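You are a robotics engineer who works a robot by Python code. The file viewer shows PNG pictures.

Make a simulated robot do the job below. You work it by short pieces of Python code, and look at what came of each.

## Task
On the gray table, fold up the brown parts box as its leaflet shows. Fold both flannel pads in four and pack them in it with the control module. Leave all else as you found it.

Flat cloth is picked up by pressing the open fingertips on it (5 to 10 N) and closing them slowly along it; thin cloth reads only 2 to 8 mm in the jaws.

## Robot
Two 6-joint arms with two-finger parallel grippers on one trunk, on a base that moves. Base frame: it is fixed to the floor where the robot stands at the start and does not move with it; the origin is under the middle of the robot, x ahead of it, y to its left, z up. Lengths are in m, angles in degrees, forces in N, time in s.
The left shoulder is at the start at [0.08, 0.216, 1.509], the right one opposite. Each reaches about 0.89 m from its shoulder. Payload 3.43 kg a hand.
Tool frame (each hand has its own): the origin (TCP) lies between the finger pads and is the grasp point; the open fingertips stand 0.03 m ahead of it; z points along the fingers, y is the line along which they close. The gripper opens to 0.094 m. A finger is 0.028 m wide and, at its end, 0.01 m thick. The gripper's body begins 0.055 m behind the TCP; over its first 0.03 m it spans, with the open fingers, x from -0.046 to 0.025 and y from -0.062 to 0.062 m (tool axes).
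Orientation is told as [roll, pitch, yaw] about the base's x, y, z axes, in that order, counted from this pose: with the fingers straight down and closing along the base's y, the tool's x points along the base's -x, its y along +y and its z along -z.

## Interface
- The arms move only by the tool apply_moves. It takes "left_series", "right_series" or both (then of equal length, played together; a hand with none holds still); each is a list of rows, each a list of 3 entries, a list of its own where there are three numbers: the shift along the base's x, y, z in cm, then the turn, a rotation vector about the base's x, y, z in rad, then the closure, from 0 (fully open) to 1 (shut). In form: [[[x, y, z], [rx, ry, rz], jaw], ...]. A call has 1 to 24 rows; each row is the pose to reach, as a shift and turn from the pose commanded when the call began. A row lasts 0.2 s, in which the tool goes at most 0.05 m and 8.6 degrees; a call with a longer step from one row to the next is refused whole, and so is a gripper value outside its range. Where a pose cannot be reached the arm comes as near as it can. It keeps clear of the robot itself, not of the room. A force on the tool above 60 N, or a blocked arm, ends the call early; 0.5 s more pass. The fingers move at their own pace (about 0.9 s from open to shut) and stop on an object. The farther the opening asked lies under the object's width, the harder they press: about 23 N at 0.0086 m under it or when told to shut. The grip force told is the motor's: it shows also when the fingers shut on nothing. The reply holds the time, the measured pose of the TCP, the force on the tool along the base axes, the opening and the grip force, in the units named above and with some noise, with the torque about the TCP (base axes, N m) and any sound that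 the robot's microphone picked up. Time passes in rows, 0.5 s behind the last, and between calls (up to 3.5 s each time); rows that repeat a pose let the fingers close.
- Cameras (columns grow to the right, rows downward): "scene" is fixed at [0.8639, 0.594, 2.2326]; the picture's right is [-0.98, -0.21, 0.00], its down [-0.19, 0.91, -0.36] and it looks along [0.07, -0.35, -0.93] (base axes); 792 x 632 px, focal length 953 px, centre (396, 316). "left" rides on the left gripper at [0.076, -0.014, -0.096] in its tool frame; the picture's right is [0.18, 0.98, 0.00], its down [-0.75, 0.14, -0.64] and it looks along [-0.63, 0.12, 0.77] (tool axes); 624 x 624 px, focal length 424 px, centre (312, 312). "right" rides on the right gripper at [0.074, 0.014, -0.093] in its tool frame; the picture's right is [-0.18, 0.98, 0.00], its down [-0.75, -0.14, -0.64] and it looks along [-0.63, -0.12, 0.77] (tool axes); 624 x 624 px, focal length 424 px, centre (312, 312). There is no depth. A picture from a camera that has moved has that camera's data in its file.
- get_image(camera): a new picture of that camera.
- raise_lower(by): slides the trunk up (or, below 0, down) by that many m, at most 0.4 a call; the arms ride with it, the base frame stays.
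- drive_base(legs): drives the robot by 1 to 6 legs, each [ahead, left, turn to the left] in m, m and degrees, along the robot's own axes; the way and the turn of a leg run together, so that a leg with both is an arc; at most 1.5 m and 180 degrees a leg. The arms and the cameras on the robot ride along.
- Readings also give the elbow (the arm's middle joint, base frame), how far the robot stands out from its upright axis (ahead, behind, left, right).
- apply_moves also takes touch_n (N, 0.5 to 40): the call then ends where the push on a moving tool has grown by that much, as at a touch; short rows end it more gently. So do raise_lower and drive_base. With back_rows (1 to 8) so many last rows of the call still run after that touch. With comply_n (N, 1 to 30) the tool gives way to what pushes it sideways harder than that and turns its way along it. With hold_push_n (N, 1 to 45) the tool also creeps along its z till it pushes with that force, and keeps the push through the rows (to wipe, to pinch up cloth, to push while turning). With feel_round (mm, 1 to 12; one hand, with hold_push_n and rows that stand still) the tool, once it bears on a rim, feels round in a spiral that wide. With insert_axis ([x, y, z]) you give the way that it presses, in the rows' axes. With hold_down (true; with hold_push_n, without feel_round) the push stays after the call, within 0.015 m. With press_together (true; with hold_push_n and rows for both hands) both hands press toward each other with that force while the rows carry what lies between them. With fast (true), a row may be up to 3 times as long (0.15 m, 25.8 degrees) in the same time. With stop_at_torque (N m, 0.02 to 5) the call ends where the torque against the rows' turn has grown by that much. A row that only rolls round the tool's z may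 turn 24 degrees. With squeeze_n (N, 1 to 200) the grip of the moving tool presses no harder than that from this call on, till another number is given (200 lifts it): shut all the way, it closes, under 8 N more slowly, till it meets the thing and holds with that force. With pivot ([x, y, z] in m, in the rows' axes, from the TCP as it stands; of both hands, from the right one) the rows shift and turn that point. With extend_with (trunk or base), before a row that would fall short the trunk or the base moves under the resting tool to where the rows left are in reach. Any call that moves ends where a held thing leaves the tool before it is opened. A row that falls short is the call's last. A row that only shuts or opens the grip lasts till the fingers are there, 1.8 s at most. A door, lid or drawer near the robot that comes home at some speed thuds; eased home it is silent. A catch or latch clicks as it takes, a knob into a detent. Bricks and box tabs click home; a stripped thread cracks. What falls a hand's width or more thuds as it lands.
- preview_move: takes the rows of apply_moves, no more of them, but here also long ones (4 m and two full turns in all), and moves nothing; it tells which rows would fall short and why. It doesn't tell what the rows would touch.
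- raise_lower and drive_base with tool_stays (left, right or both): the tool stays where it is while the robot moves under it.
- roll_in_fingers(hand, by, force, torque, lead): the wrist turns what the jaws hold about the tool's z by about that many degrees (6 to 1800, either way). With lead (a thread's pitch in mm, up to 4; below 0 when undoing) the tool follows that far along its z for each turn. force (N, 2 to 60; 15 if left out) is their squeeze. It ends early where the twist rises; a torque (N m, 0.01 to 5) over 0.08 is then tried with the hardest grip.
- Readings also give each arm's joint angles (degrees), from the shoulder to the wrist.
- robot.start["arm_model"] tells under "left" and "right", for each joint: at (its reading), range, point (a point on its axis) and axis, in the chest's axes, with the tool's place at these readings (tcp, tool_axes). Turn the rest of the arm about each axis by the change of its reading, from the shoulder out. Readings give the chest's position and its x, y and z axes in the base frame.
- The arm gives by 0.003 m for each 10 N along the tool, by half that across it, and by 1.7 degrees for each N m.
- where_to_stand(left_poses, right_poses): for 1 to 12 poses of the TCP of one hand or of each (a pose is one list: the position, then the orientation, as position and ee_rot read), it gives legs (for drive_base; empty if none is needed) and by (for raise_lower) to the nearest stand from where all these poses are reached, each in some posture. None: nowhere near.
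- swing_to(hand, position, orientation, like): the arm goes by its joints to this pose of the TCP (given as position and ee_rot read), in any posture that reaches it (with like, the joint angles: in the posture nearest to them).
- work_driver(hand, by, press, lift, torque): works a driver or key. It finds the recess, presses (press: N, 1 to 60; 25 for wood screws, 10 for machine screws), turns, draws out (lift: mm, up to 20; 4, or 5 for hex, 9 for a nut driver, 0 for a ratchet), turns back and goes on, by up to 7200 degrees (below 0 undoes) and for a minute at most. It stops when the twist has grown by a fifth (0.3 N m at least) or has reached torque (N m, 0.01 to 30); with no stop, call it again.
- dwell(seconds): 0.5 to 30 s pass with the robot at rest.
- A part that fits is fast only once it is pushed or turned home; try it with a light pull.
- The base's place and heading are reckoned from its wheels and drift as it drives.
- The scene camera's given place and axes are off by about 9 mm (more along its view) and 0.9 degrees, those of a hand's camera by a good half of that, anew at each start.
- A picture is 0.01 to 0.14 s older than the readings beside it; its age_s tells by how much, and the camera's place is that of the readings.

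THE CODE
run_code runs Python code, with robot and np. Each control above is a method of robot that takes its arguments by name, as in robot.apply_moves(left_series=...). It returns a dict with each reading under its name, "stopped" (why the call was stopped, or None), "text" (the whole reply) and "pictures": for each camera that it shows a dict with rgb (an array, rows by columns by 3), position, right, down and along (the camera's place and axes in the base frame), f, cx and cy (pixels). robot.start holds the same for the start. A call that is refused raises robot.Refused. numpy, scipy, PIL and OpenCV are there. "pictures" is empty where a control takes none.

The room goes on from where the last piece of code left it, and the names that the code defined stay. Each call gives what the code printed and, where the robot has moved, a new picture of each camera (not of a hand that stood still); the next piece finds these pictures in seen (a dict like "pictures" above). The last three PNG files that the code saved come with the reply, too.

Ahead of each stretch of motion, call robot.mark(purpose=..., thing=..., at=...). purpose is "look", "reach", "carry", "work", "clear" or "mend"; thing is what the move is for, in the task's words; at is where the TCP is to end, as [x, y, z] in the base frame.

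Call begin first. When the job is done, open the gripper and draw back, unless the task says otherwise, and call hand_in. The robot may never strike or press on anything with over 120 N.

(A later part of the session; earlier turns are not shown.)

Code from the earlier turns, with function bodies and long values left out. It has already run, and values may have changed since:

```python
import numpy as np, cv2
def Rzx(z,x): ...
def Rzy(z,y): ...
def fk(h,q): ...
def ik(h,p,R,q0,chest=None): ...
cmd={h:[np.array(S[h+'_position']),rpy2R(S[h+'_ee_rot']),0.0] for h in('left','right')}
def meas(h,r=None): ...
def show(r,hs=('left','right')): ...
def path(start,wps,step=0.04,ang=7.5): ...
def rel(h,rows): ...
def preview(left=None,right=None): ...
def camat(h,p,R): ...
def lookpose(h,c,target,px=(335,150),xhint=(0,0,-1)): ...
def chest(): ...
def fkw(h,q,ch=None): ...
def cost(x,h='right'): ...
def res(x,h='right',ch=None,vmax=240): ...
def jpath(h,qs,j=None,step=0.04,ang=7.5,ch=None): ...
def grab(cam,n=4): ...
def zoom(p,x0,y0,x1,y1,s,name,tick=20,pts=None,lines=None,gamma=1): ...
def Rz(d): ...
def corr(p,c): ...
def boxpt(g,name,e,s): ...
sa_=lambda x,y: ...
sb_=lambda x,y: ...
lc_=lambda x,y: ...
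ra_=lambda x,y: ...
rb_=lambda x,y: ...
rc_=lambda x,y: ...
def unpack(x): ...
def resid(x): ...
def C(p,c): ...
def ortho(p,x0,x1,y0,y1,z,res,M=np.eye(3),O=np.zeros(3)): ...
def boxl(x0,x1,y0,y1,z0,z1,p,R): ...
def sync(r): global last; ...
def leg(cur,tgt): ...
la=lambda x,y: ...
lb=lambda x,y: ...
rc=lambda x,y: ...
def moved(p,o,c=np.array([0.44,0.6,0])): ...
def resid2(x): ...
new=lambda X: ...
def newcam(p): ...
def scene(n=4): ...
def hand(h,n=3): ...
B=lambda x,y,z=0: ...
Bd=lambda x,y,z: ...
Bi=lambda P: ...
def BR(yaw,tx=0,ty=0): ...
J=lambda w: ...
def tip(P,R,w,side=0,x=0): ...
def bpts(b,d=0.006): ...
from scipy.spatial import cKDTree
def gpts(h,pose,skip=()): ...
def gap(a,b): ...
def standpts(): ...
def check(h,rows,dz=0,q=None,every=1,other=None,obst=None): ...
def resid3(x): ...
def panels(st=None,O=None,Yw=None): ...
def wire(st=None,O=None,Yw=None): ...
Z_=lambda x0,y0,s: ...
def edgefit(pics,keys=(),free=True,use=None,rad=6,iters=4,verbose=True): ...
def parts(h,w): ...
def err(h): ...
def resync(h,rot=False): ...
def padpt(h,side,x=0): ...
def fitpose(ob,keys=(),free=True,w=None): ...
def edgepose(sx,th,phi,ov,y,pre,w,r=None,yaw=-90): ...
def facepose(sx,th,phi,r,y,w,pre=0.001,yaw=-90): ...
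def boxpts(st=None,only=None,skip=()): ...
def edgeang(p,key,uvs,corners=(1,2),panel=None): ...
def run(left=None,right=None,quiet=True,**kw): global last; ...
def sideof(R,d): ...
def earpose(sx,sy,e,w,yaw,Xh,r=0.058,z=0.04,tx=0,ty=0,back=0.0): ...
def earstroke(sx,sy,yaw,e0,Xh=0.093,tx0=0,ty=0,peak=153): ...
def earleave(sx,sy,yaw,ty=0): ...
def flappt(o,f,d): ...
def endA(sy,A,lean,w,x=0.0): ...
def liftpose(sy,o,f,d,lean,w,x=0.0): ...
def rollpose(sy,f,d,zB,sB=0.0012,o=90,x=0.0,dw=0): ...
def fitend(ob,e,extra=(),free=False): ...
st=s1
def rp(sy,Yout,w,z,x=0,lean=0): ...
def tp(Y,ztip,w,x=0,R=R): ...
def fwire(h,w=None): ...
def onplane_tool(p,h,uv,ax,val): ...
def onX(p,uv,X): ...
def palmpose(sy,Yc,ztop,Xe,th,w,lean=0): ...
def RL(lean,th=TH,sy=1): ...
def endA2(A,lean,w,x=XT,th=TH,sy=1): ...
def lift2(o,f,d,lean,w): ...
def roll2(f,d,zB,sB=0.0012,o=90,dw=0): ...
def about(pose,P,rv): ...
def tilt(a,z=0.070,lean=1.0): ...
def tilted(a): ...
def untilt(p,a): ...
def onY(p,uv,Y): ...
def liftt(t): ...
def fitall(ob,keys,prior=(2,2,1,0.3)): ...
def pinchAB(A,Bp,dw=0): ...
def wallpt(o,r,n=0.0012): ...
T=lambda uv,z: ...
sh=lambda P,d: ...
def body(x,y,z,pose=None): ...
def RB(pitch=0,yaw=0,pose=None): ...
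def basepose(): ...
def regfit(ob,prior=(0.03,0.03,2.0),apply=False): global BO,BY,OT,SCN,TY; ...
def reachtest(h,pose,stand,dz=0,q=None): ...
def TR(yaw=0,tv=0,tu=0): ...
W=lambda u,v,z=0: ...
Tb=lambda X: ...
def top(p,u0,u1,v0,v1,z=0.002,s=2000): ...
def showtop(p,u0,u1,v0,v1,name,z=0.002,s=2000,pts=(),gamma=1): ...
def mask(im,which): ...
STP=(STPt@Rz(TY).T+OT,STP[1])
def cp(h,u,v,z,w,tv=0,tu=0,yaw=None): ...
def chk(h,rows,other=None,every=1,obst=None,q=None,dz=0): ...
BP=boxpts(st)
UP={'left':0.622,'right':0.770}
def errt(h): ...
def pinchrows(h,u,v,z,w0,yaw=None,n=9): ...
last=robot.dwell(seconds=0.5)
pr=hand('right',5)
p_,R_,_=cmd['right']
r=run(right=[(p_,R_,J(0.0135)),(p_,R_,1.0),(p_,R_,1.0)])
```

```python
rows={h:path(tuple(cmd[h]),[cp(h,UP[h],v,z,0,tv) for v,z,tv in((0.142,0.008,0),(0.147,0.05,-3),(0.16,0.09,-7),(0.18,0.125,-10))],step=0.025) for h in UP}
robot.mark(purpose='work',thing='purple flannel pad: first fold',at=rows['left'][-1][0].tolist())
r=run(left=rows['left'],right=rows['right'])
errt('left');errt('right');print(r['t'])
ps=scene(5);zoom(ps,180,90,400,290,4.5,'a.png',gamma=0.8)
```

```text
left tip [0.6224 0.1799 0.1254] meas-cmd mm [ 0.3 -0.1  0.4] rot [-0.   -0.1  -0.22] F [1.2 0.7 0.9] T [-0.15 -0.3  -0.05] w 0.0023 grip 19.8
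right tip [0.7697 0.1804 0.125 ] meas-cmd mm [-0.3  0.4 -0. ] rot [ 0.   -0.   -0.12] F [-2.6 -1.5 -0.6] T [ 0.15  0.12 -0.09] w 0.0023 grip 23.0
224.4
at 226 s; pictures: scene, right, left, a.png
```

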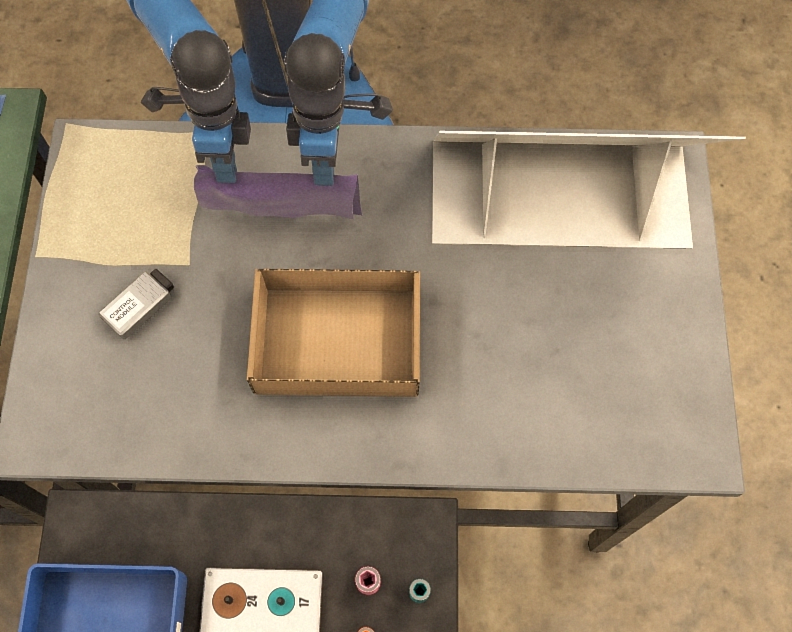

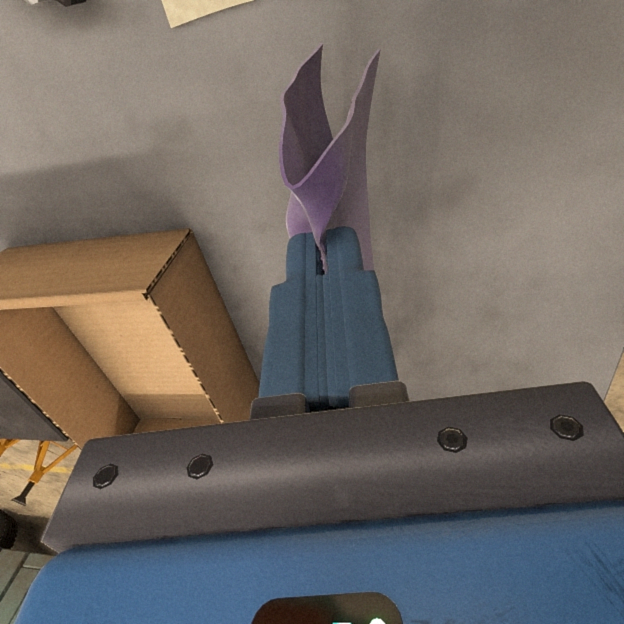

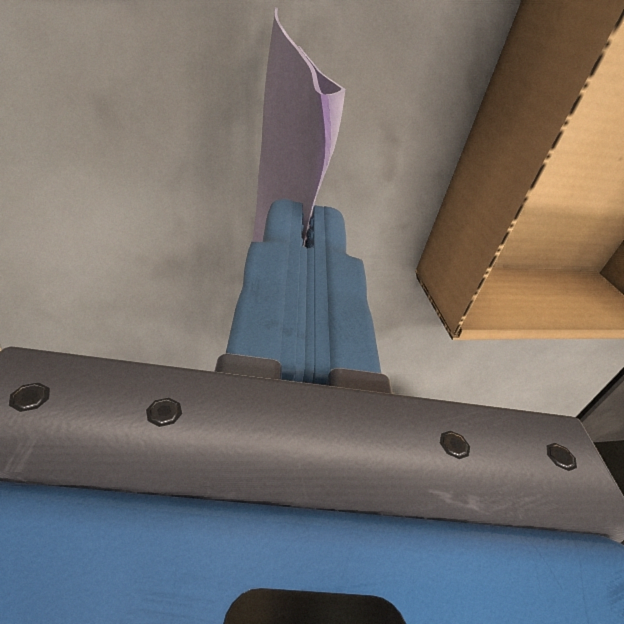

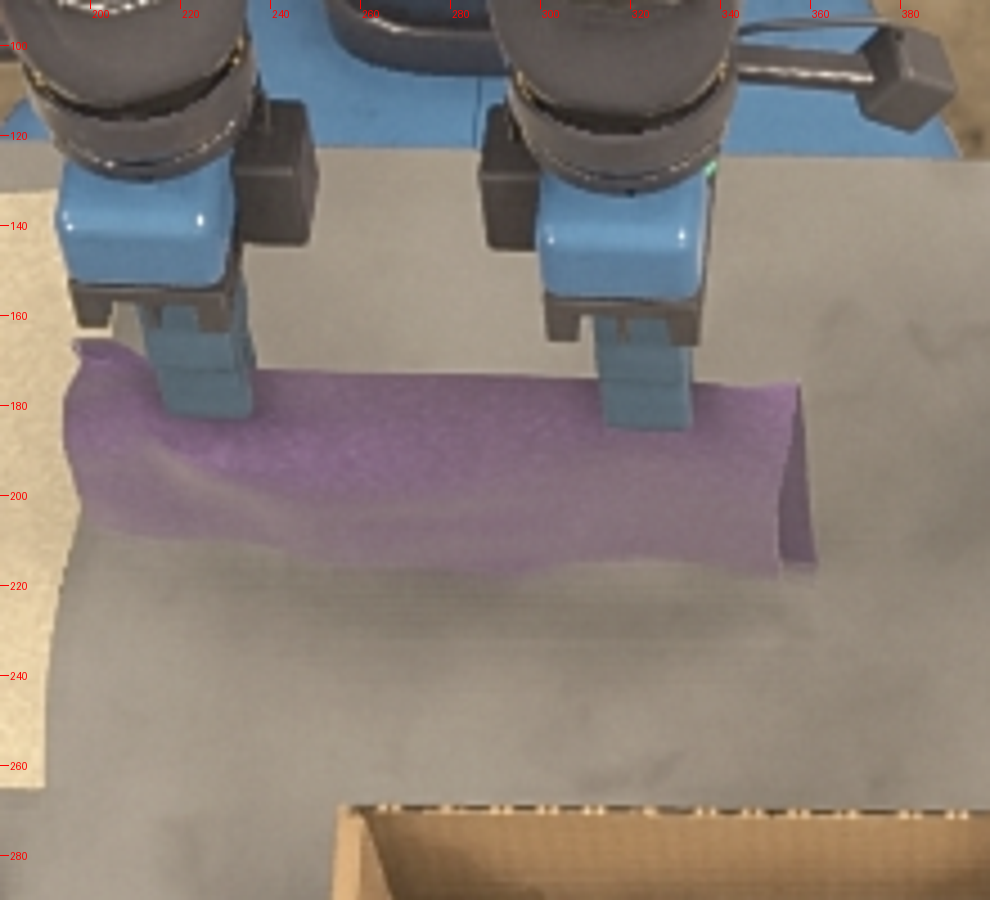

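```python
LAY=((0.168,0.108,-13),(0.143,0.082,-18),(0.116,0.057,-24),(0.090,0.035,-30),(0.070,0.020,-34),(0.057,0.013,-35))
rows={h:path(tuple(cmd[h]),[cp(h,UP[h],v,z,0,tv) for v,z,tv in LAY],step=0.022) for h in UP}
for h in UP: rows[h]+=[cp(h,UP[h],0.056,0.014,0.02,-35),cp(h,UP[h],0.054,0.016,0.022,-35),cp(h,UP[h],0.047,0.024,0.028,-35),cp(h,UP[h],0.036,0.040,0.034,-33),cp(h,UP[h],0.034,0.062,0.04,-27)]
print(len(rows['left']),len(rows['right']))
for h,o in(('left','right'),('right','left')): chk(h,rows[h],rows[o],5)
robot.mark(purpose='work',thing='purple flannel pad: first fold',at=rows['left'][-6][0].tolist())
r=run(left=rows['left'],right=rows['right'])
errt('left');errt('right');print(r['t'])
ps=scene(5);showtop(ps,0.52,0.88,-0.03,0.30,'a.png',s=2500)
```

```text
15 15
0 [0.622 0.168 0.108] q[  -5.   11.  107.   -1. -105.  -85.] e0.000 stand0.058 low0.106 other(0.056, 'blk', 'blk')
5 [0.622 0.103 0.046] q[ -8. -11. 117.  -3. -79. -83.] e0.000 stand0.078 low0.041 other(0.056, 'blk', 'blk')
10 [0.622 0.056 0.014] q[-10. -23. 117.  -7. -60. -78.] e0.000 stand0.104 low0.003 other(0.056, 'blk', 'blk')
14 [0.622 0.034 0.062] q[-10. -22. 128.  -4. -80. -81.] e0.000 stand0.134 low0.048 other(0.056, 'blk', 'blk')
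0 [0.77  0.168 0.108] q[ -32.   21.   93.   -7. -103.  -61.] e0.000 stand0.259 low0.106 other(0.056, 'blk', 'blk')
5 [0.77  0.103 0.046] q[-41.   3. 102. -18. -84. -50.] e0.000 stand0.26 low0.041 other(0.056, 'blk', 'blk')
10 [0.77  0.056 0.014] q[-50.  -6. 103. -27. -75. -38.] e0.000 stand0.266 low0.003 other(0.056, 'blk', 'blk')
14 [0.77  0.034 0.062] q[-49.  -4. 113. -20. -91. -44.] e0.000 stand0.275 low0.048 other(0.056, 'blk', 'blk')
left tip [0.6221 0.0327 0.0628] meas-cmd mm [ 0.  -1.3  0.8] rot [ 0.   -0.   -0.22] F [-1.8  0.1  1.9] T [ 0.02 -0.25 -0.16] w 0.0402 grip 0.1
right tip [0.7695 0.0329 0.0627] meas-cmd mm [-0.5 -1.1  0.7] rot [ 0.1  -0.2   0.08] F [-0.2 -0.8  1.3] T [ 0.04  0.05 -0.06] w 0.0402 grip 0.1
230.1
at 230 s; pictures: scene, right, left, a.png
```

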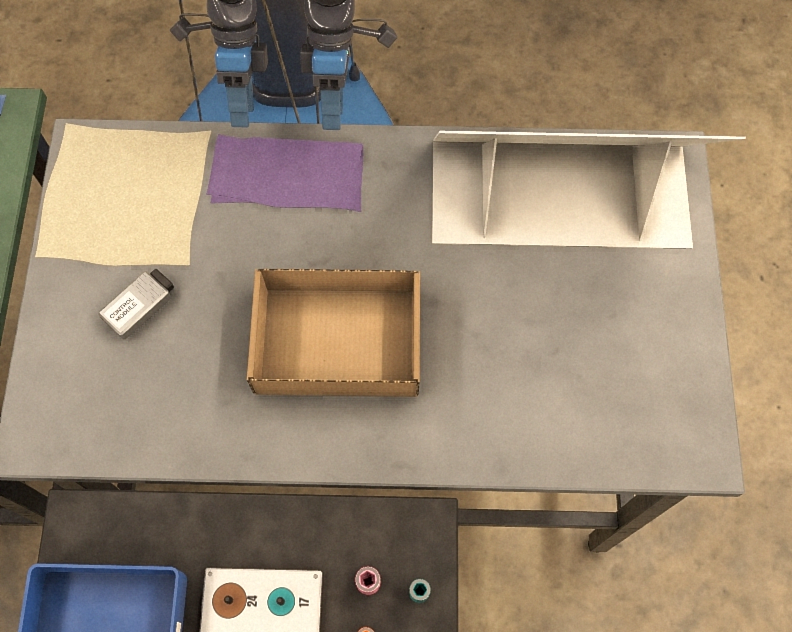

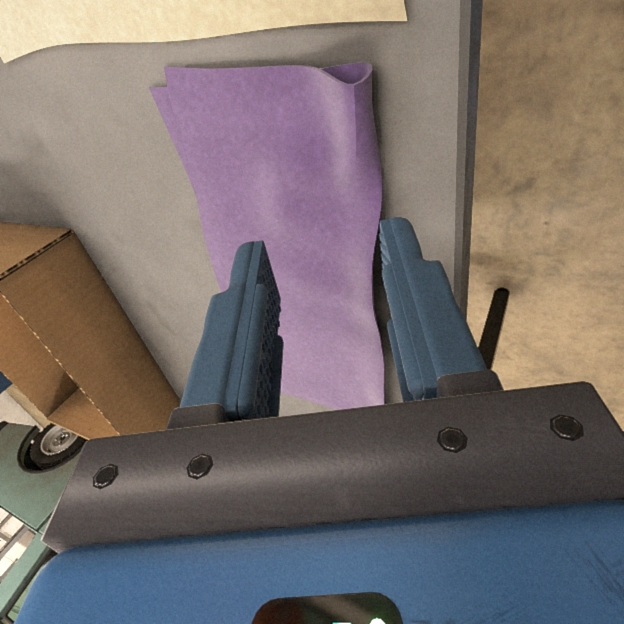

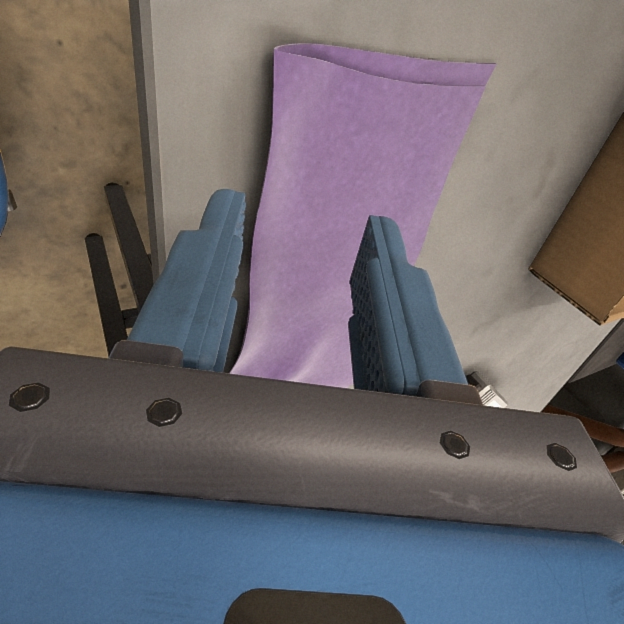

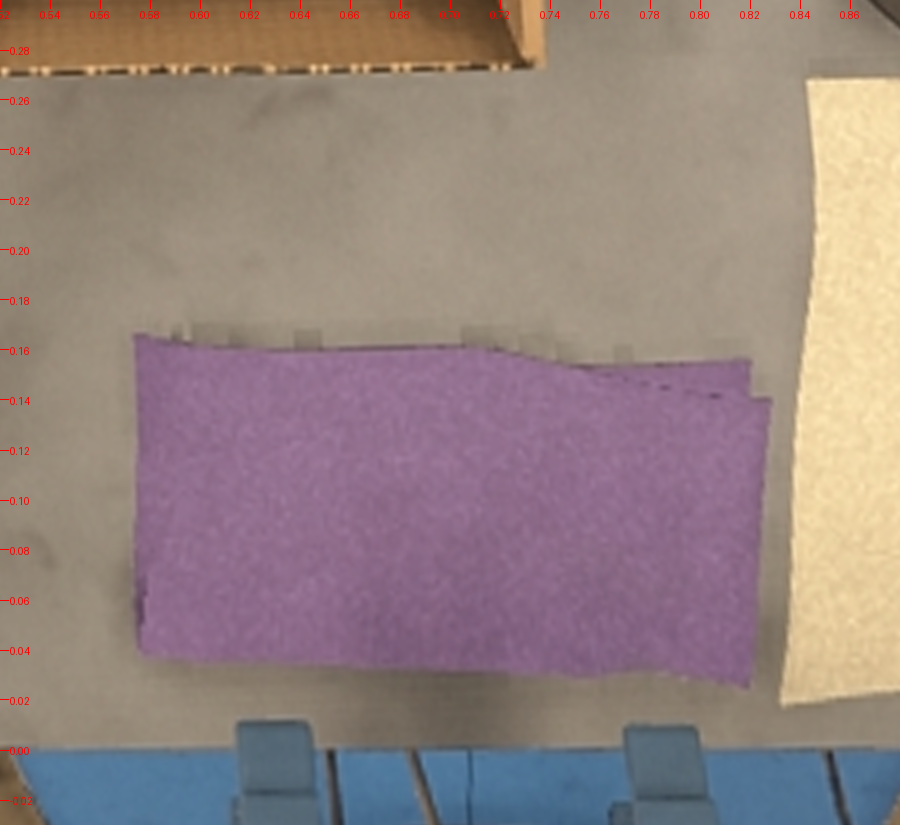

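```python
UP={'left':0.892,'right':1.040};VM={'left':0.146,'right':0.139}
rows={}
for h in UP:
    u0=Tb(cmd[h][0])[0]
    rows[h]=path(tuple(cmd[h]),[cp(h,u0+0.45*(UP[h]-u0),0.085,0.068,0.05,-16)+(4,),cp(h,UP[h],VM[h]-0.003,0.045,0.05,-3)+(5,)])
for h,o in(('left','right'),('right','left')):
    q=chk(h,rows[h],rows[o],4,BP)
    chk(h,[cp(h,UP[h],v,z,0.005,tv) for v,z,tv in((0.143,0,0),(0.18,0.125,-10),(0.057,0.013,-35))],q=q)
robot.mark(purpose='reach',thing='cream flannel pad',at=cp('left',UP['left'],VM['left'],0,0.05)[0].tolist())
r=run(left=rows['left'],right=rows['right'])
errt('left');errt('right')
pl=hand('left',5);pr=hand('right',5)
showtop(pl,0.81,1.13,-0.02,0.30,'a.png',z=0.001,s=2500);showtop(pr,0.81,1.13,-0.02,0.30,'b.png',z=0.001,s=2500)
```

```text
0 [0.652 0.047 0.063] q[-16. -16. 125.  -6. -86. -75.] e0.000 stand0.139 low0.051 other(0.056, 'blk', 'blk') box(0.231, 'f+', 'wF')
4 [0.773 0.097 0.063] q[ -30.    5.  106.   -7. -100.  -62.] e0.000 stand0.214 low0.055 other(0.056, 'blk', 'blk') box(0.179, 'f+', 'wF')
8 [0.892 0.143 0.045] q[-36.  27.  72.  -2. -97. -54.] e0.000 stand0.327 low0.043 other(0.056, 'blk', 'blk') box(0.193, 'body', 'oL')
0 [0.892 0.143 0.   ] q[-36.  29.  61.   0. -90. -55.] e0.000 stand0.327 low0.000
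1 [0.892 0.18  0.125] q[ -36.   31.   81.   -6. -103.  -56.] e0.000 stand0.327 low0.123
2 [0.892 0.057 0.013] q[-56.   2.  94. -29. -77. -33.] e0.000 stand0.338 low0.006
0 [0.8   0.047 0.063] q[-42.  -4. 114. -16. -92. -51.] e0.000 stand0.3 low0.051 other(0.056, 'blk', 'blk') box(0.24, 'f-', 'wF')
4 [0.921 0.095 0.063] q[ -16.   -1.  113.   -4. -100.  -75.] e0.000 stand0.411 low0.055 other(0.056, 'blk', 'blk') box(0.255, 'f-', 'oL')
8 [1.04  0.136 0.045] q[   3.   10.   98.    0. -105.  -93.] e0.000 stand0.529 low0.043 other(0.056, 'blk', 'blk') box(0.318, 'blk', 'oL')
0 [1.04  0.143 0.   ] q[  3.  12.  87.  -0. -99. -93.] e0.000 stand0.529 low0.000
1 [1.04  0.18  0.125] q[   3.   16.  105.    1. -110.  -93.] e0.000 stand0.529 low0.123
2 [1.04  0.057 0.013] q[  6. -23. 117.   4. -59. -97.] e0.000 stand0.532 low0.006
left tip [0.8923 0.1434 0.0441] meas-cmd mm [ 0.3  0.4 -0.9] rot [-0.    0.    0.28] F [0.  0.  1.3] T [-0.03  0.08  0.17] w 0.0502 grip 0.1
right tip [1.0403 0.1355 0.0451] meas-cmd mm [ 0.4 -0.5  0.1] rot [-0.    0.2   0.08] F [ 1.1 -0.3 -0.8] T [0.06 0.17 0.06] w 0.0502 grip 0.0
at 233 s; pictures: scene, right, left, a.png, b.png
```

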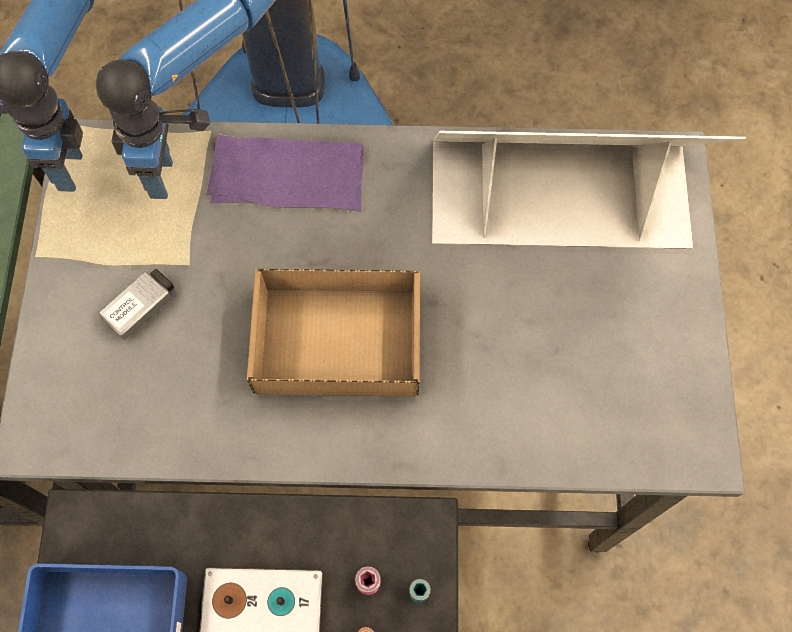

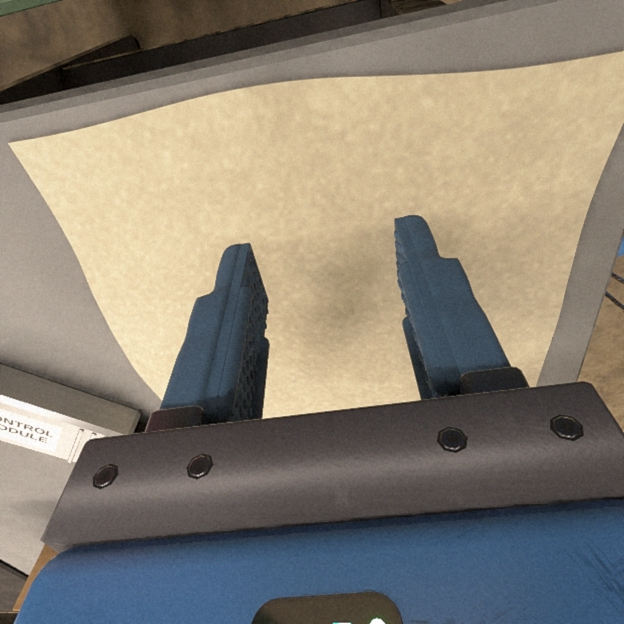

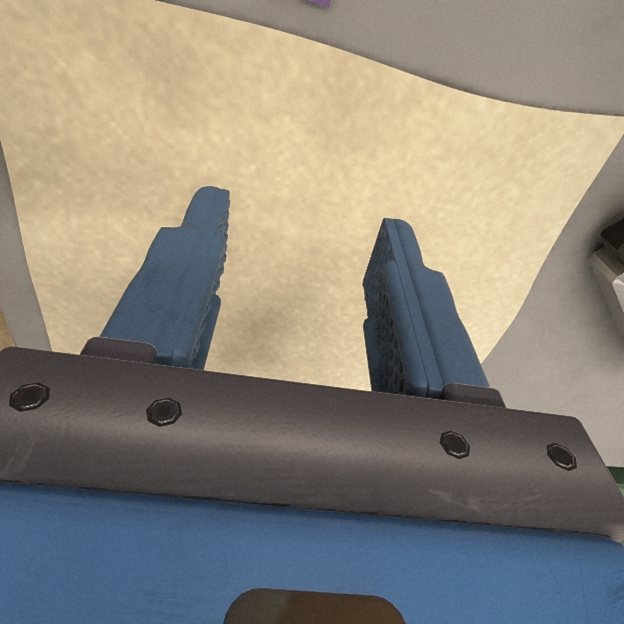

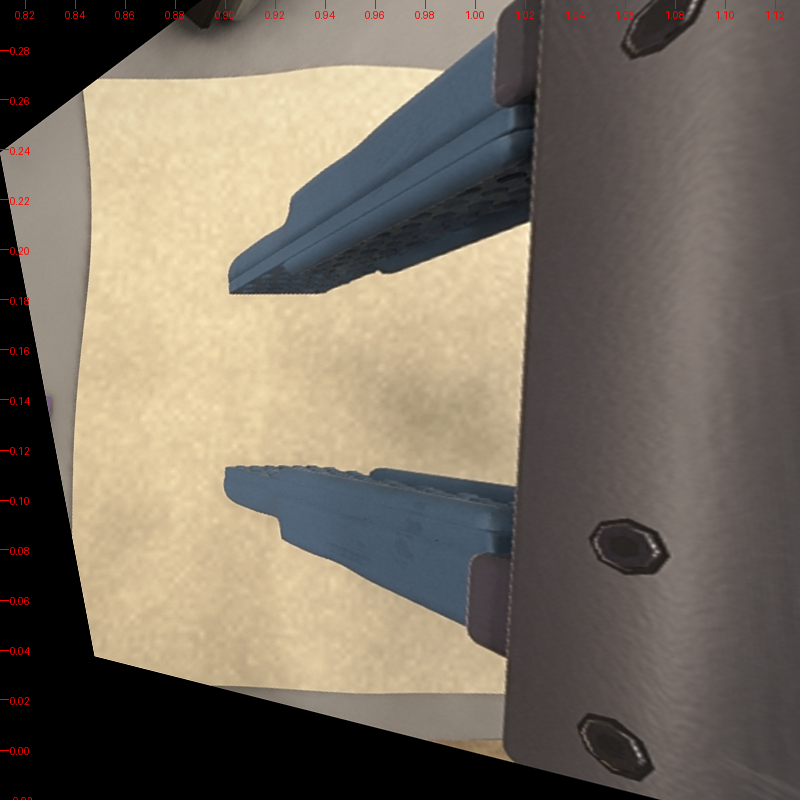

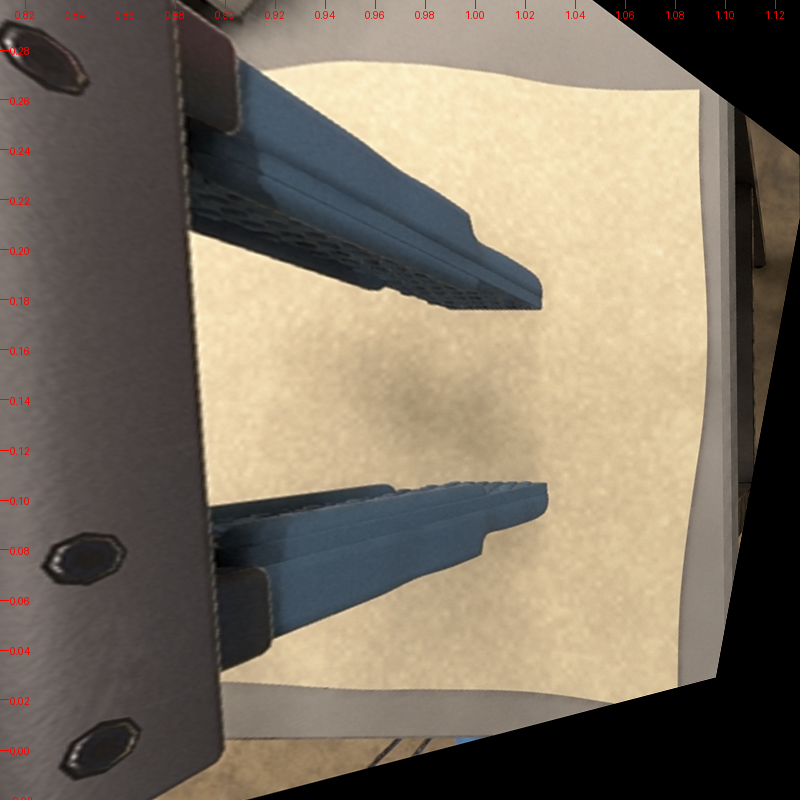

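```python
VM={'left':0.147,'right':0.1428}
def presspinch(h,u,v,zp,w0,yaw=None,tv0=-1.5,n=9):
    rows=[cp(h,u,v,z,w0,tv,yaw=yaw) for z,tv in((0.025,tv0),(zp+0.013,0),(zp+0.006,0),(zp+0.002,0),(zp+0.0005,0),(zp+0.0003,0))]
    ws=np.linspace(w0,0.014,n+1)[1:]
    rows+=[cp(h,u,v,zp+0.0002-0.0004*(i+1)/n,w,yaw=yaw) for i,w in enumerate(ws)]
    return rows+[cp(h,u,v,zp-0.0002,0,yaw=yaw)]*2
rows={h:presspinch(h,UP[h],VM[h],-0.003,0.05) for h in UP}
robot.mark(purpose='work',thing='cream flannel pad: pinch it along its middle',at=rows['left'][-1][0].tolist())
r=run(left=rows['left'],right=rows['right'])
errt('left');errt('right');print(r['t'])
ps=scene(5);showtop(ps,0.79,1.15,-0.03,0.30,'a.png',s=2500)
```

```text
left tip [0.8929 0.1476 0.0003] meas-cmd mm [0.9 0.5 3.5] rot [0.3  0.   0.18] F [0.1 1.3 8.7] T [ 0.04 -0.07  0.  ] w 0.0054 grip 3.0
right tip [1.0394 0.1419 0.0001] meas-cmd mm [-0.7 -1.   3.3] rot [ 0.3  -0.1   0.18] F [ 1.  -1.9  6.3] T [0.31 0.28 0.09] w 0.007 grip 6.6
243.4
at 243 s; pictures: scene, right, left, a.png
```

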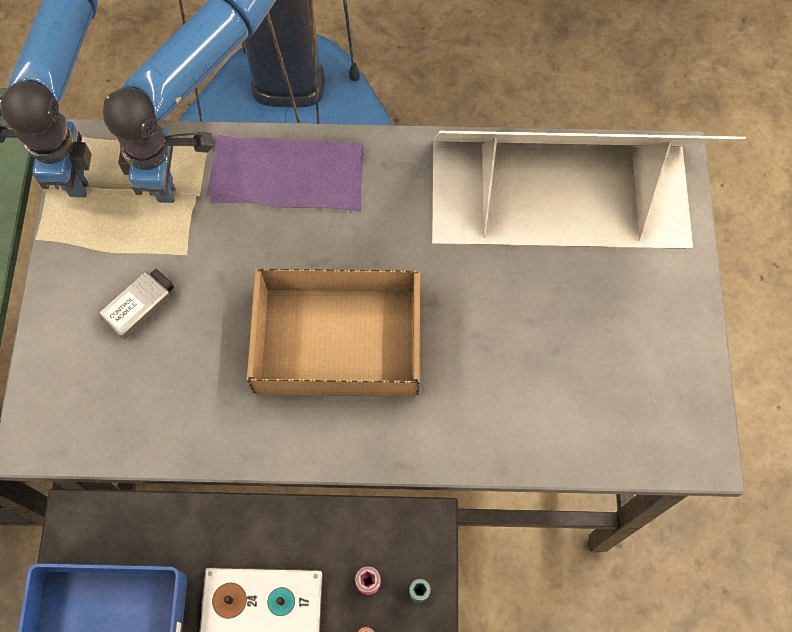

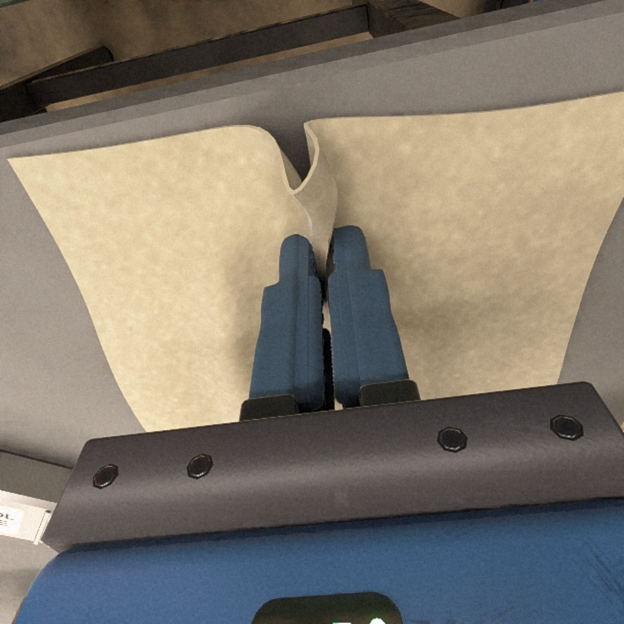

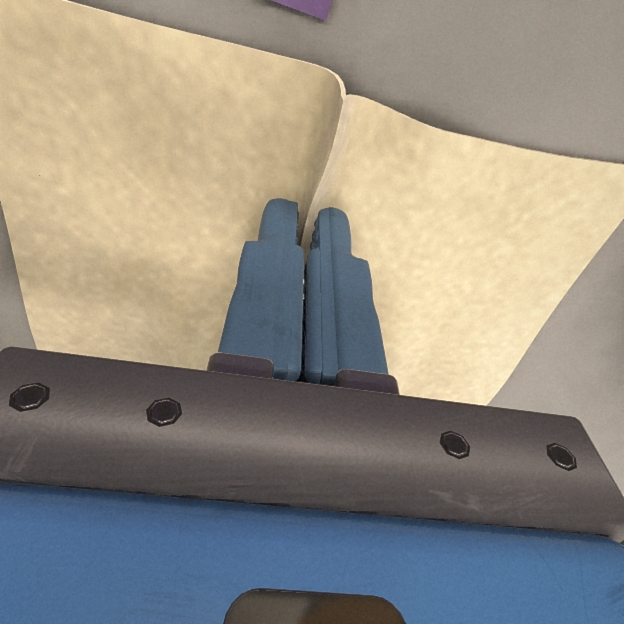

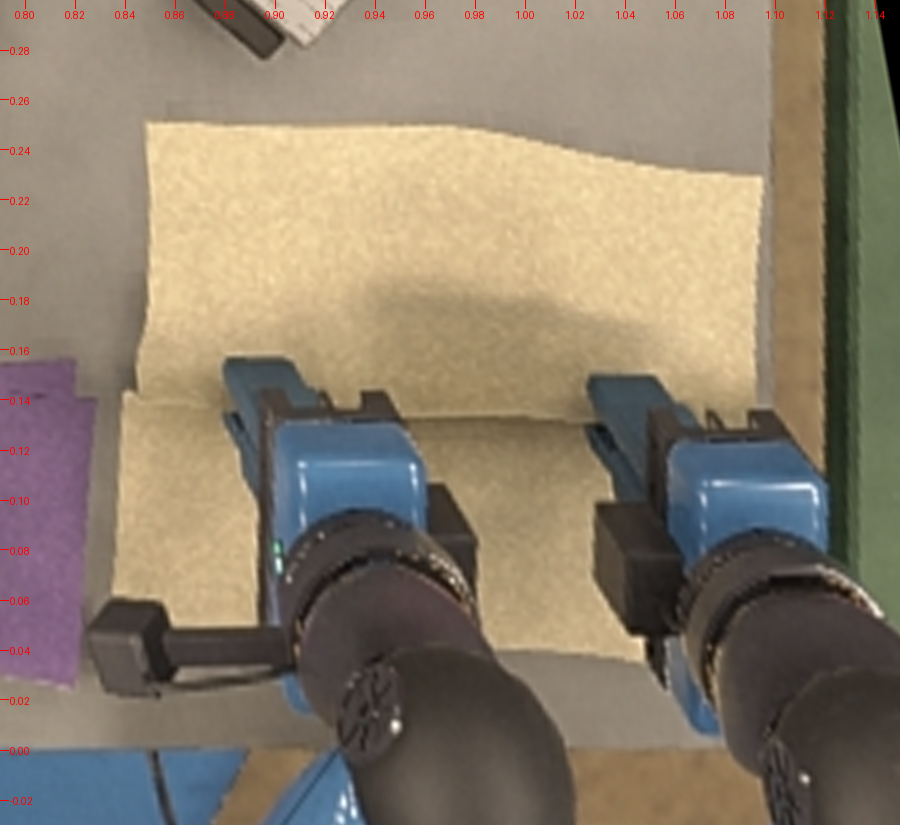

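```python
rows={h:[cp(h,UP[h],VM[h],-0.0005,0),cp(h,UP[h],VM[h],-0.0005,0.0135),cp(h,UP[h],VM[h],-0.0005,0),cp(h,UP[h],VM[h],-0.0005,0)] for h in UP}
robot.mark(purpose='mend',thing='cream flannel pad: firm up the pinch',at=rows['left'][-1][0].tolist())
r=run(left=rows['left'],right=rows['right'])
errt('left');errt('right');print(r['t'])
```

```text
left tip [0.8925 0.1472 0.0004] meas-cmd mm [0.3 0.2 0.9] rot [ 0.   -0.3   0.18] F [1.8 2.  4.1] T [-0.11  0.09 -0.02] w 0.0023 grip 23.1
right tip [1.0402 0.1418 0.0003] meas-cmd mm [ 0.1 -1.1  0.8] rot [ 0.2  -0.1   0.18] F [-0.5 -1.4  1.4] T [0.31 0.35 0.02] w 0.0052 grip 3.2
254.5
at 254 s; pictures: scene, left
```

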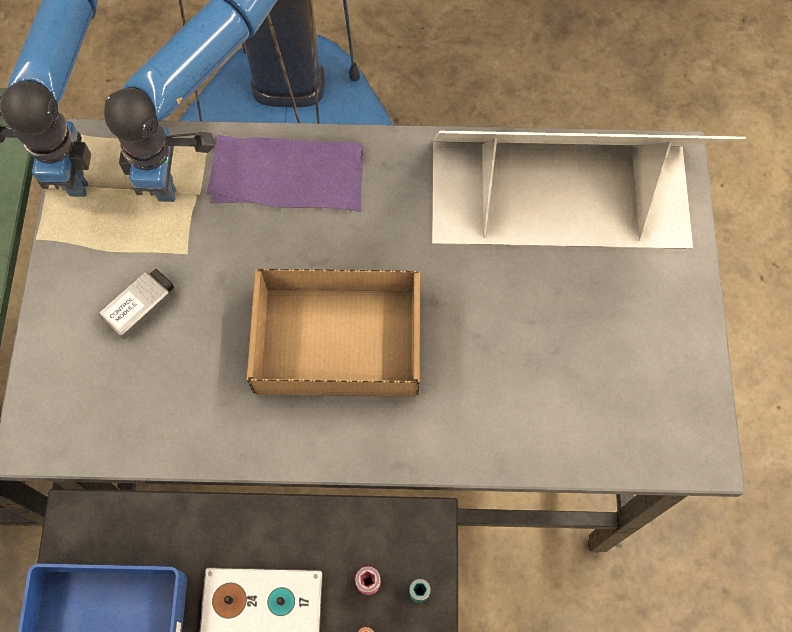

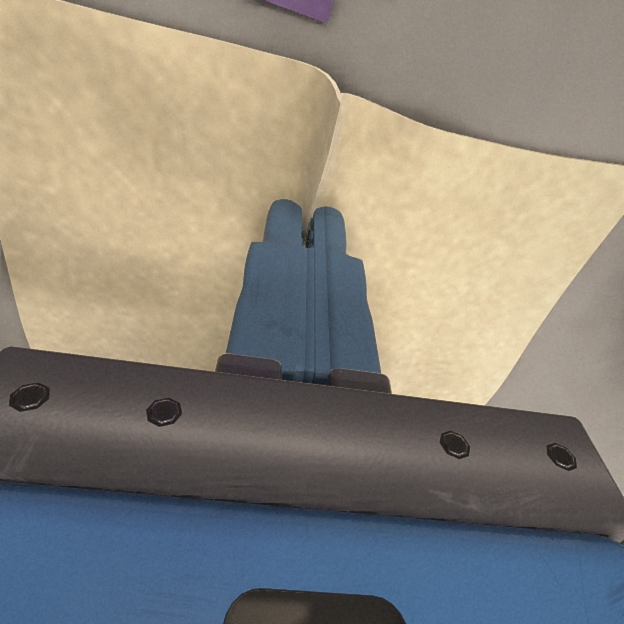

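```python
rows={h:path(tuple(cmd[h]),[cp(h,UP[h],VM[h]+dv,z,0,tv) for dv,z,tv in((0,0.008,0),(0.004,0.045,-3))],step=0.02) for h in UP}
robot.mark(purpose='work',thing='cream flannel pad: first fold',at=cp('left',UP['left'],0.18,0.125,0,-10)[0].tolist())
r=run(left=rows['left'],right=rows['right'])
errt('left');errt('right');print(r['t'])
```

```text
left tip [0.8924 0.1499 0.045 ] meas-cmd mm [ 0.3 -1.   0. ] rot [-0.2  -0.1   0.18] F [-0.7 -0.7  0.2] T [ 0.03 -0.09 -0.1 ] w 0.0023 grip 23.2
right tip [1.0404 0.1462 0.0452] meas-cmd mm [ 0.4 -0.5  0.2] rot [-0.1  -0.    0.18] F [ 1.  -0.4 -0.5] T [-0.09  0.36 -0.04] w 0.0023 grip 23.0
256.3
at 256 s; pictures: scene, right, left
```

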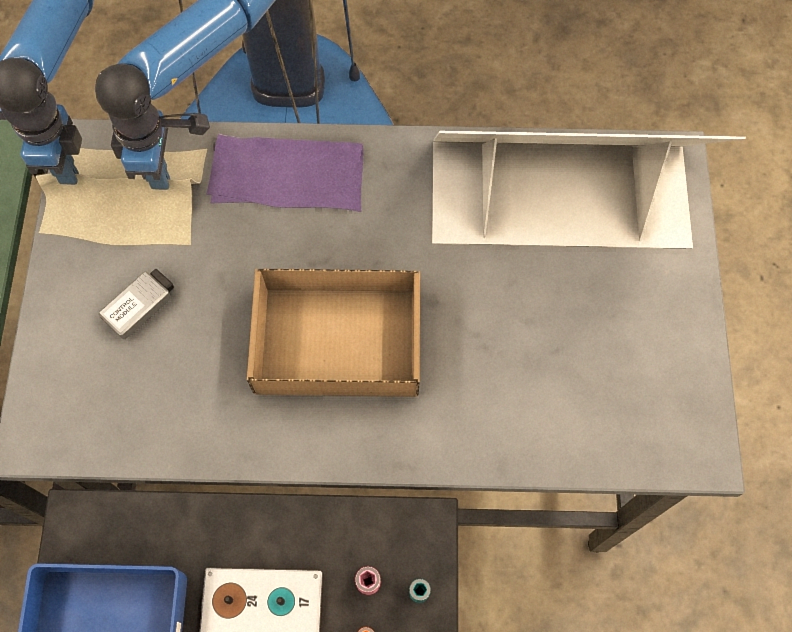

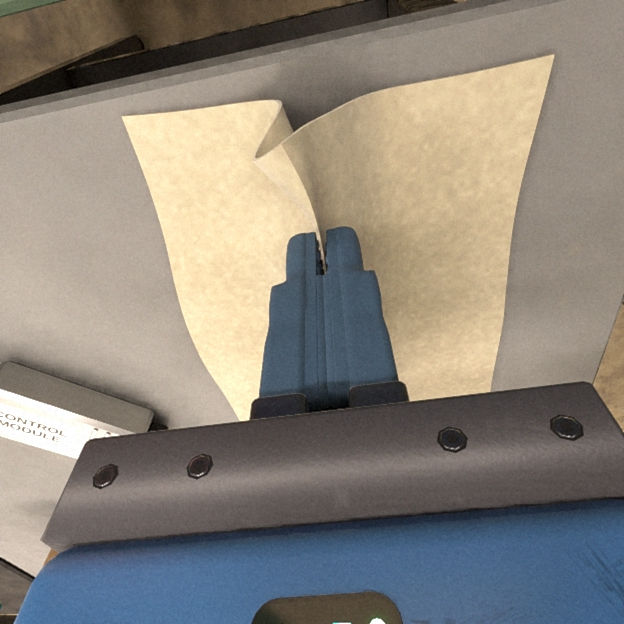

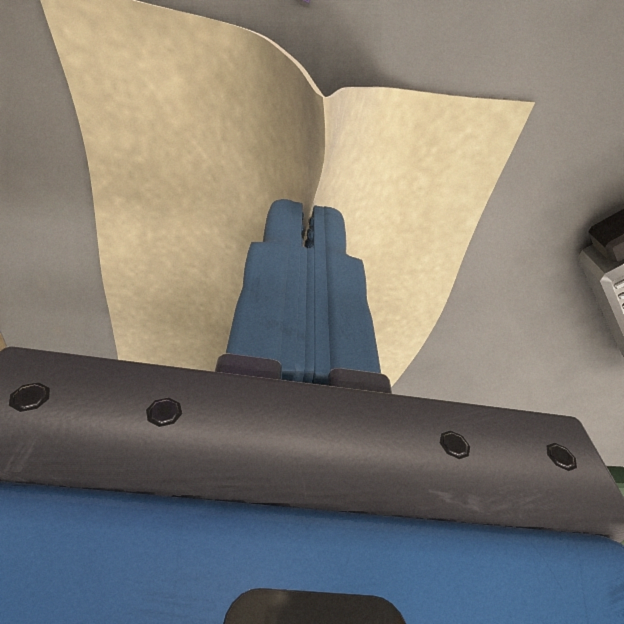

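```python
UP={'left':0.890,'right':1.038}
rows={h:path(tuple(cmd[h]),[cp(h,UP[h],v,z,0,tv) for v,z,tv in((0.162,0.09,-7),(0.18,0.122,-10),(0.18,0.125,-10),(0.178,0.122,-10))],step=0.025) for h in UP}
for h in UP:
    rows[h]+=path(rows[h][-1],[cp(h,UP[h],v+0.002,z,0,tv) for v,z,tv in LAY],step=0.022)
    rows[h]+=[cp(h,UP[h],0.058,0.014,0.02,-35),cp(h,UP[h],0.056,0.016,0.022,-35),cp(h,UP[h],0.049,0.024,0.028,-35),cp(h,UP[h],0.038,0.040,0.034,-33),cp(h,UP[h],0.036,0.062,0.04,-27)]
print(len(rows['left']),len(rows['right']))
robot.mark(purpose='work',thing='cream flannel pad: first fold',at=rows['left'][-6][0].tolist())
r=run(left=rows['left'],right=rows['right'])
errt('left');errt('right');print(r['t'])
ps=scene(5);showtop(ps,0.54,1.13,-0.03,0.30,'a.png',s=1800)
```

```text
21 21
left tip [0.89   0.0349 0.0625] meas-cmd mm [ 0.  -1.1  0.5] rot [-0.    0.    0.08] F [-0.2  0.4  0.3] T [ 0.01 -0.16 -0.15] w 0.04 grip 0.1
right tip [1.0385 0.0353 0.0621] meas-cmd mm [ 0.5 -0.8  0.1] rot [ 0.2  -0.1   0.08] F [-0.1 -0.5  1.2] T [-0.04 -0.05 -0.25] w 0.04 grip 0.0
261.1
at 261 s; pictures: scene, right, left, a.png
```

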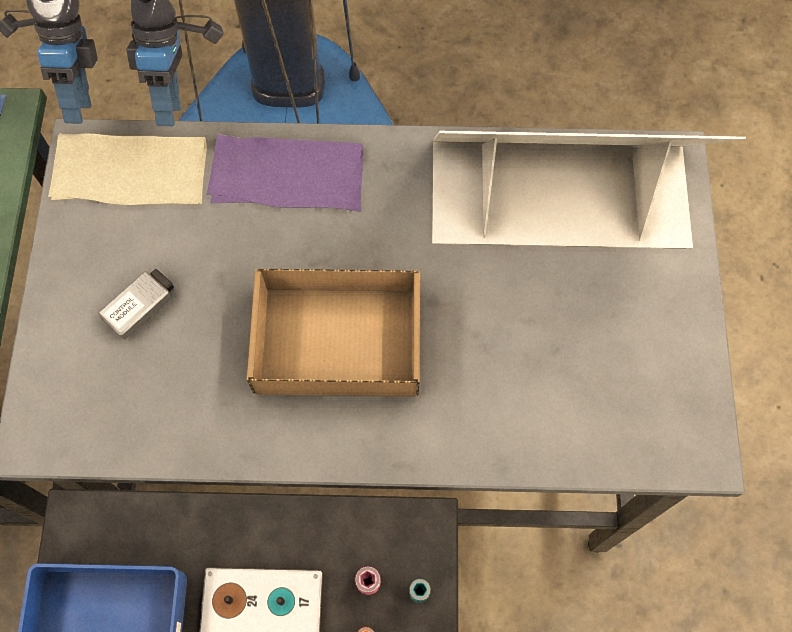

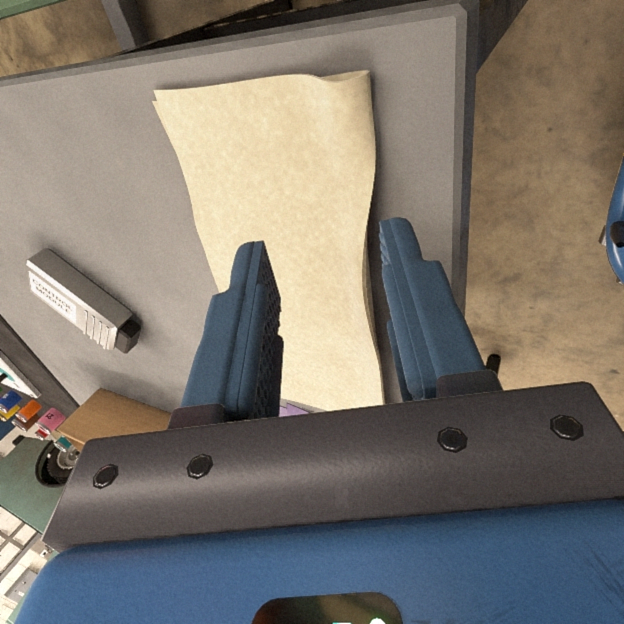

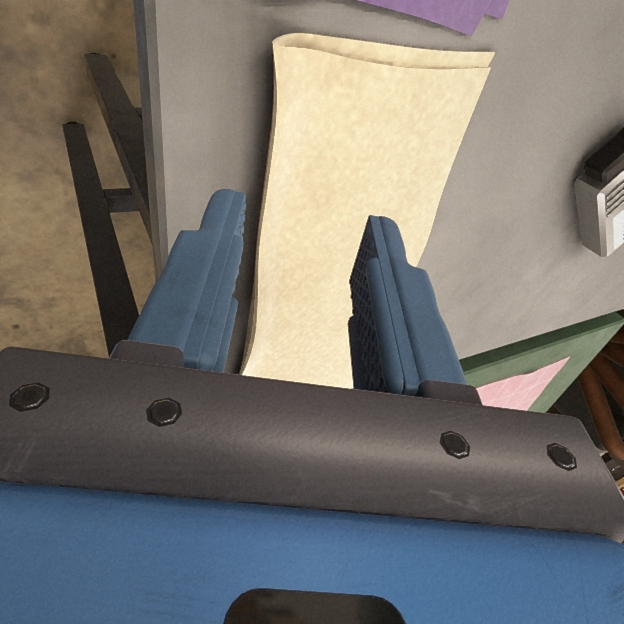

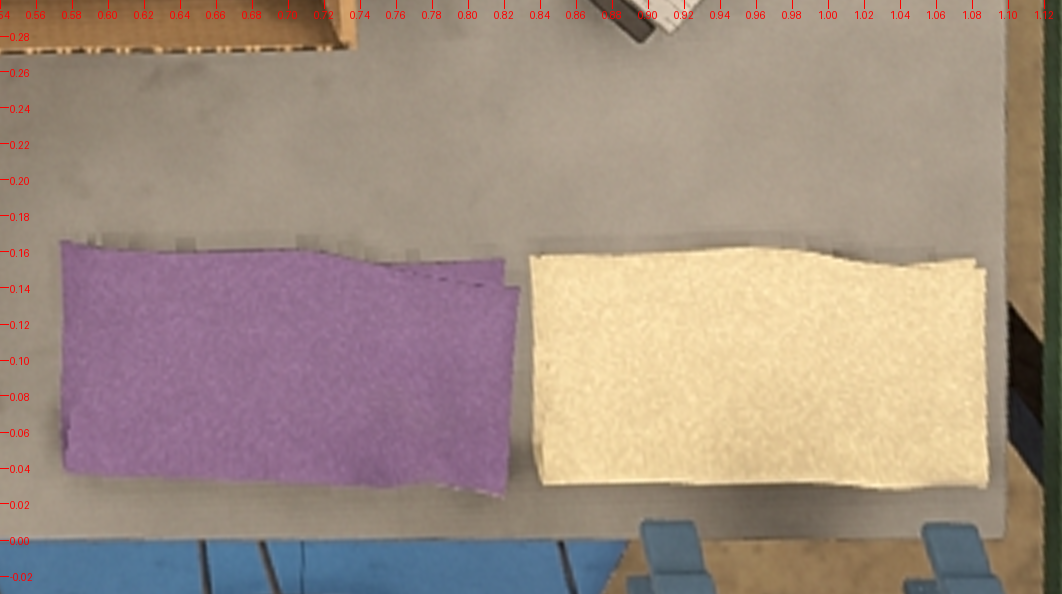

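```python
ob=[(ps,'wF',1,(418,271.3)),(ps,'wF',2,(256,269.5)),(ps,'wN',1,(418,382)),(ps,'wN',2,(249,379.7)),(ps,'floor',2,(268,289.5))]
P_=panels(st);print({k:[Tb(v).round(3) for v in P_[k]] for k in('iL','iR','wF')})
```

```text
{'iL': [array([0.718, 0.48 , 0.075]), array([0.718, 0.476, 0.004]), array([0.719, 0.315, 0.004]), array([0.719, 0.312, 0.075])], 'iR': [array([0.487, 0.478, 0.076]), array([0.487, 0.475, 0.005]), array([0.488, 0.314, 0.005]), array([0.488, 0.31 , 0.076])], 'wF': [array([0.484, 0.306, 0.002]), array([0.484, 0.305, 0.073]), array([0.724, 0.307, 0.073]), array([0.724, 0.308, 0.002])]}
at 261 s; pictures: none, as the robot has not moved
```

```python
def linkgap(h,rows,obst,q=None,dz=0,rad=0.062):
    q=np.array(last[h+'_joint angles'] if q is None else q);c,Cm=chest();ch=(c+[0,0,dz],Cm);t=cKDTree(obst[0]);out=[]
    for r_ in rows:
        q,e,P=ik(h,r_[0],r_[1],q,ch);pts=np.vstack([np.linspace(P[i],P[i+1],12) for i in range(len(P)-1)])
        out.append(t.query(pts)[0].min()-rad)
    return round(min(out),3)
def lp(u,v,z,w,tv=0,yaw=90,tu=0): return tip(W(u,v,z),TR(yaw,tv,tu),w)
UB=0.560
layb=[lp(UB,v,z,0,tv) for v,z,tv in((0.40,0.205,-32),(0.435,0.165,-35),(0.462,0.125,-35),(0.458,0.106,-35),(0.433,0.081,-34),(0.408,0.057,-32),(0.385,0.036,-29),(0.368,0.021,-26))]
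q=chk('left',layb,obst=BP,q=[0,30,0,60,0,-80,90]);print('links',linkgap('left',layb,STP,q=[0,30,0,60,0,-80,90]))
hov=lp(0.699,0.091,0.05,0.05,-3,0)
s0=tuple(cmd['left'])
rowsL=path(s0,[lp(0.80,0.06,0.075,0.05,-15,-45),hov],ang=8.2)
restR=(W(1.10,-0.01,0.22),TR(60,-27),0.0)
rowsR=path(tuple(cmd['right']),[restR+(len(rowsL)-3,)])
chk('left',rowsL,rowsR,3);chk('right',rowsR,every=5)
```

```text
0 [0.56  0.4   0.205] q[  2.  39.  75.   1. -82.  88.] e0.000 stand0.127 low0.200 box(0.137, 'f+', 'iR')
1 [0.56  0.435 0.165] q[  2.  42.  61.   2. -68.  87.] e0.000 stand0.129 low0.159 box(0.102, 'f+', 'sR')
2 [0.56  0.462 0.125] q[  2.  49.  41.   2. -55.  87.] e0.000 stand0.128 low0.119 box(0.056, 'f+', 'wN')
3 [0.56  0.458 0.106] q[  2.  48.  38.   2. -52.  87.] e0.000 stand0.116 low0.100 box(0.042, 'f+', 'wN')
4 [0.56  0.433 0.081] q[  2.  43.  45.   2. -54.  87.] e0.000 stand0.093 low0.075 box(0.045, 'f-', 'wN')
5 [0.56  0.408 0.057] q[  2.  39.  49.   2. -55.  87.] e0.000 stand0.077 low0.052 box(0.032, 'body', 'wF')
6 [0.56  0.385 0.036] q[  2.  36.  51.   2. -58.  87.] e0.000 stand0.07 low0.031 box(0.014, 'body', 'wF')
7 [0.56  0.368 0.021] q[  3.  35.  51.   1. -60.  87.] e0.000 stand0.068 low0.017 box(0.011, 'body', 'wF')
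links 0.038
0 [0.875 0.04  0.064] q[-52.   3. 106. -20. -93. -34.] e0.000 stand0.335 low0.050 other(0.074, 'blk', 'blk')
3 [0.829 0.052 0.071] q[-44.   3. 110. -14. -99. -20.] e0.000 stand0.31 low0.059 other(0.134, 'wrist', 'blk')
6 [0.783 0.065 0.071] q[ -34.    3.  111.   -8. -103.   -6.] e0.000 stand0.268 low0.063 other(0.205, 'body', 'blk')
9 [0.732 0.081 0.058] q[ -24.    4.  108.   -4. -106.    8.] e0.000 stand0.216 low0.055 other(0.287, 'body', 'F+')
11 [0.699 0.091 0.05 ] q[ -17.    5.  105.   -1. -107.   17.] e0.000 stand0.182 low0.049 other(0.322, 'body', 'f+')
0 [1.045 0.032 0.077] q[  8. -22. 131.   3. -82. -94.] e0.000 stand0.544 low0.061
5 [1.079 0.014 0.15 ] q[ 18. -19. 143.   8. -98. -85.] e0.000 stand0.588 low0.127
8 [1.1   0.004 0.193] q[  25.  -13.  147.   12. -109.  -78.] e0.007 stand0.611 low0.168
at 261 s; pictures: none, as the robot has not moved
```

```python
restR=(W(1.14,0.06,0.22),TR(75,-20),0.0)
rowsR=path(tuple(cmd['right']),[restR+(len(rowsL)-3,)])
chk('right',rowsR,every=8)
robot.mark(purpose='reach',thing='purple flannel pad',at=lp(0.699,0.095,0,0.05,0,0)[0].tolist())
r=run(left=rowsL,right=rowsR)
errt('left');errt('right')
pl=hand('left',5)
showtop(pl,0.54,0.86,-0.0,0.22,'a.png',z=0.003,s=2800)
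```

```text
0 [1.049 0.04  0.076] q[  8. -20. 130.   4. -84. -96.] e0.000 stand0.547 low0.062
8 [1.14  0.07  0.192] q[  24.    2.  134.    9. -115.  -94.] e0.007 stand0.64 low0.172
   ['right hand out of reach, approached as far as the arm can: row 9 (row 9: joint 5 at its end (1 is at the shoulder); short by 0.011 m and 1.0 degrees)']
left tip [0.7491 0.075  0.0625] meas-cmd mm [ 50.8 -19.2  12.1] rot [  5.76   3.65 -22.15] F [-1.8  0.8  0.3] T [-0.02 -0.21  0.12] w 0.051 grip 0.1
right tip [1.1352 0.068  0.1831] meas-cmd mm [-4.8 -2.6 -8.9] rot [ 0.78 -0.27  0.94] F [-0.7 -0.5  0.9] T [-0.05  0.01 -0.13] w 0.0935 grip 0.0
at 263 s; pictures: scene, right, left, a.png
```

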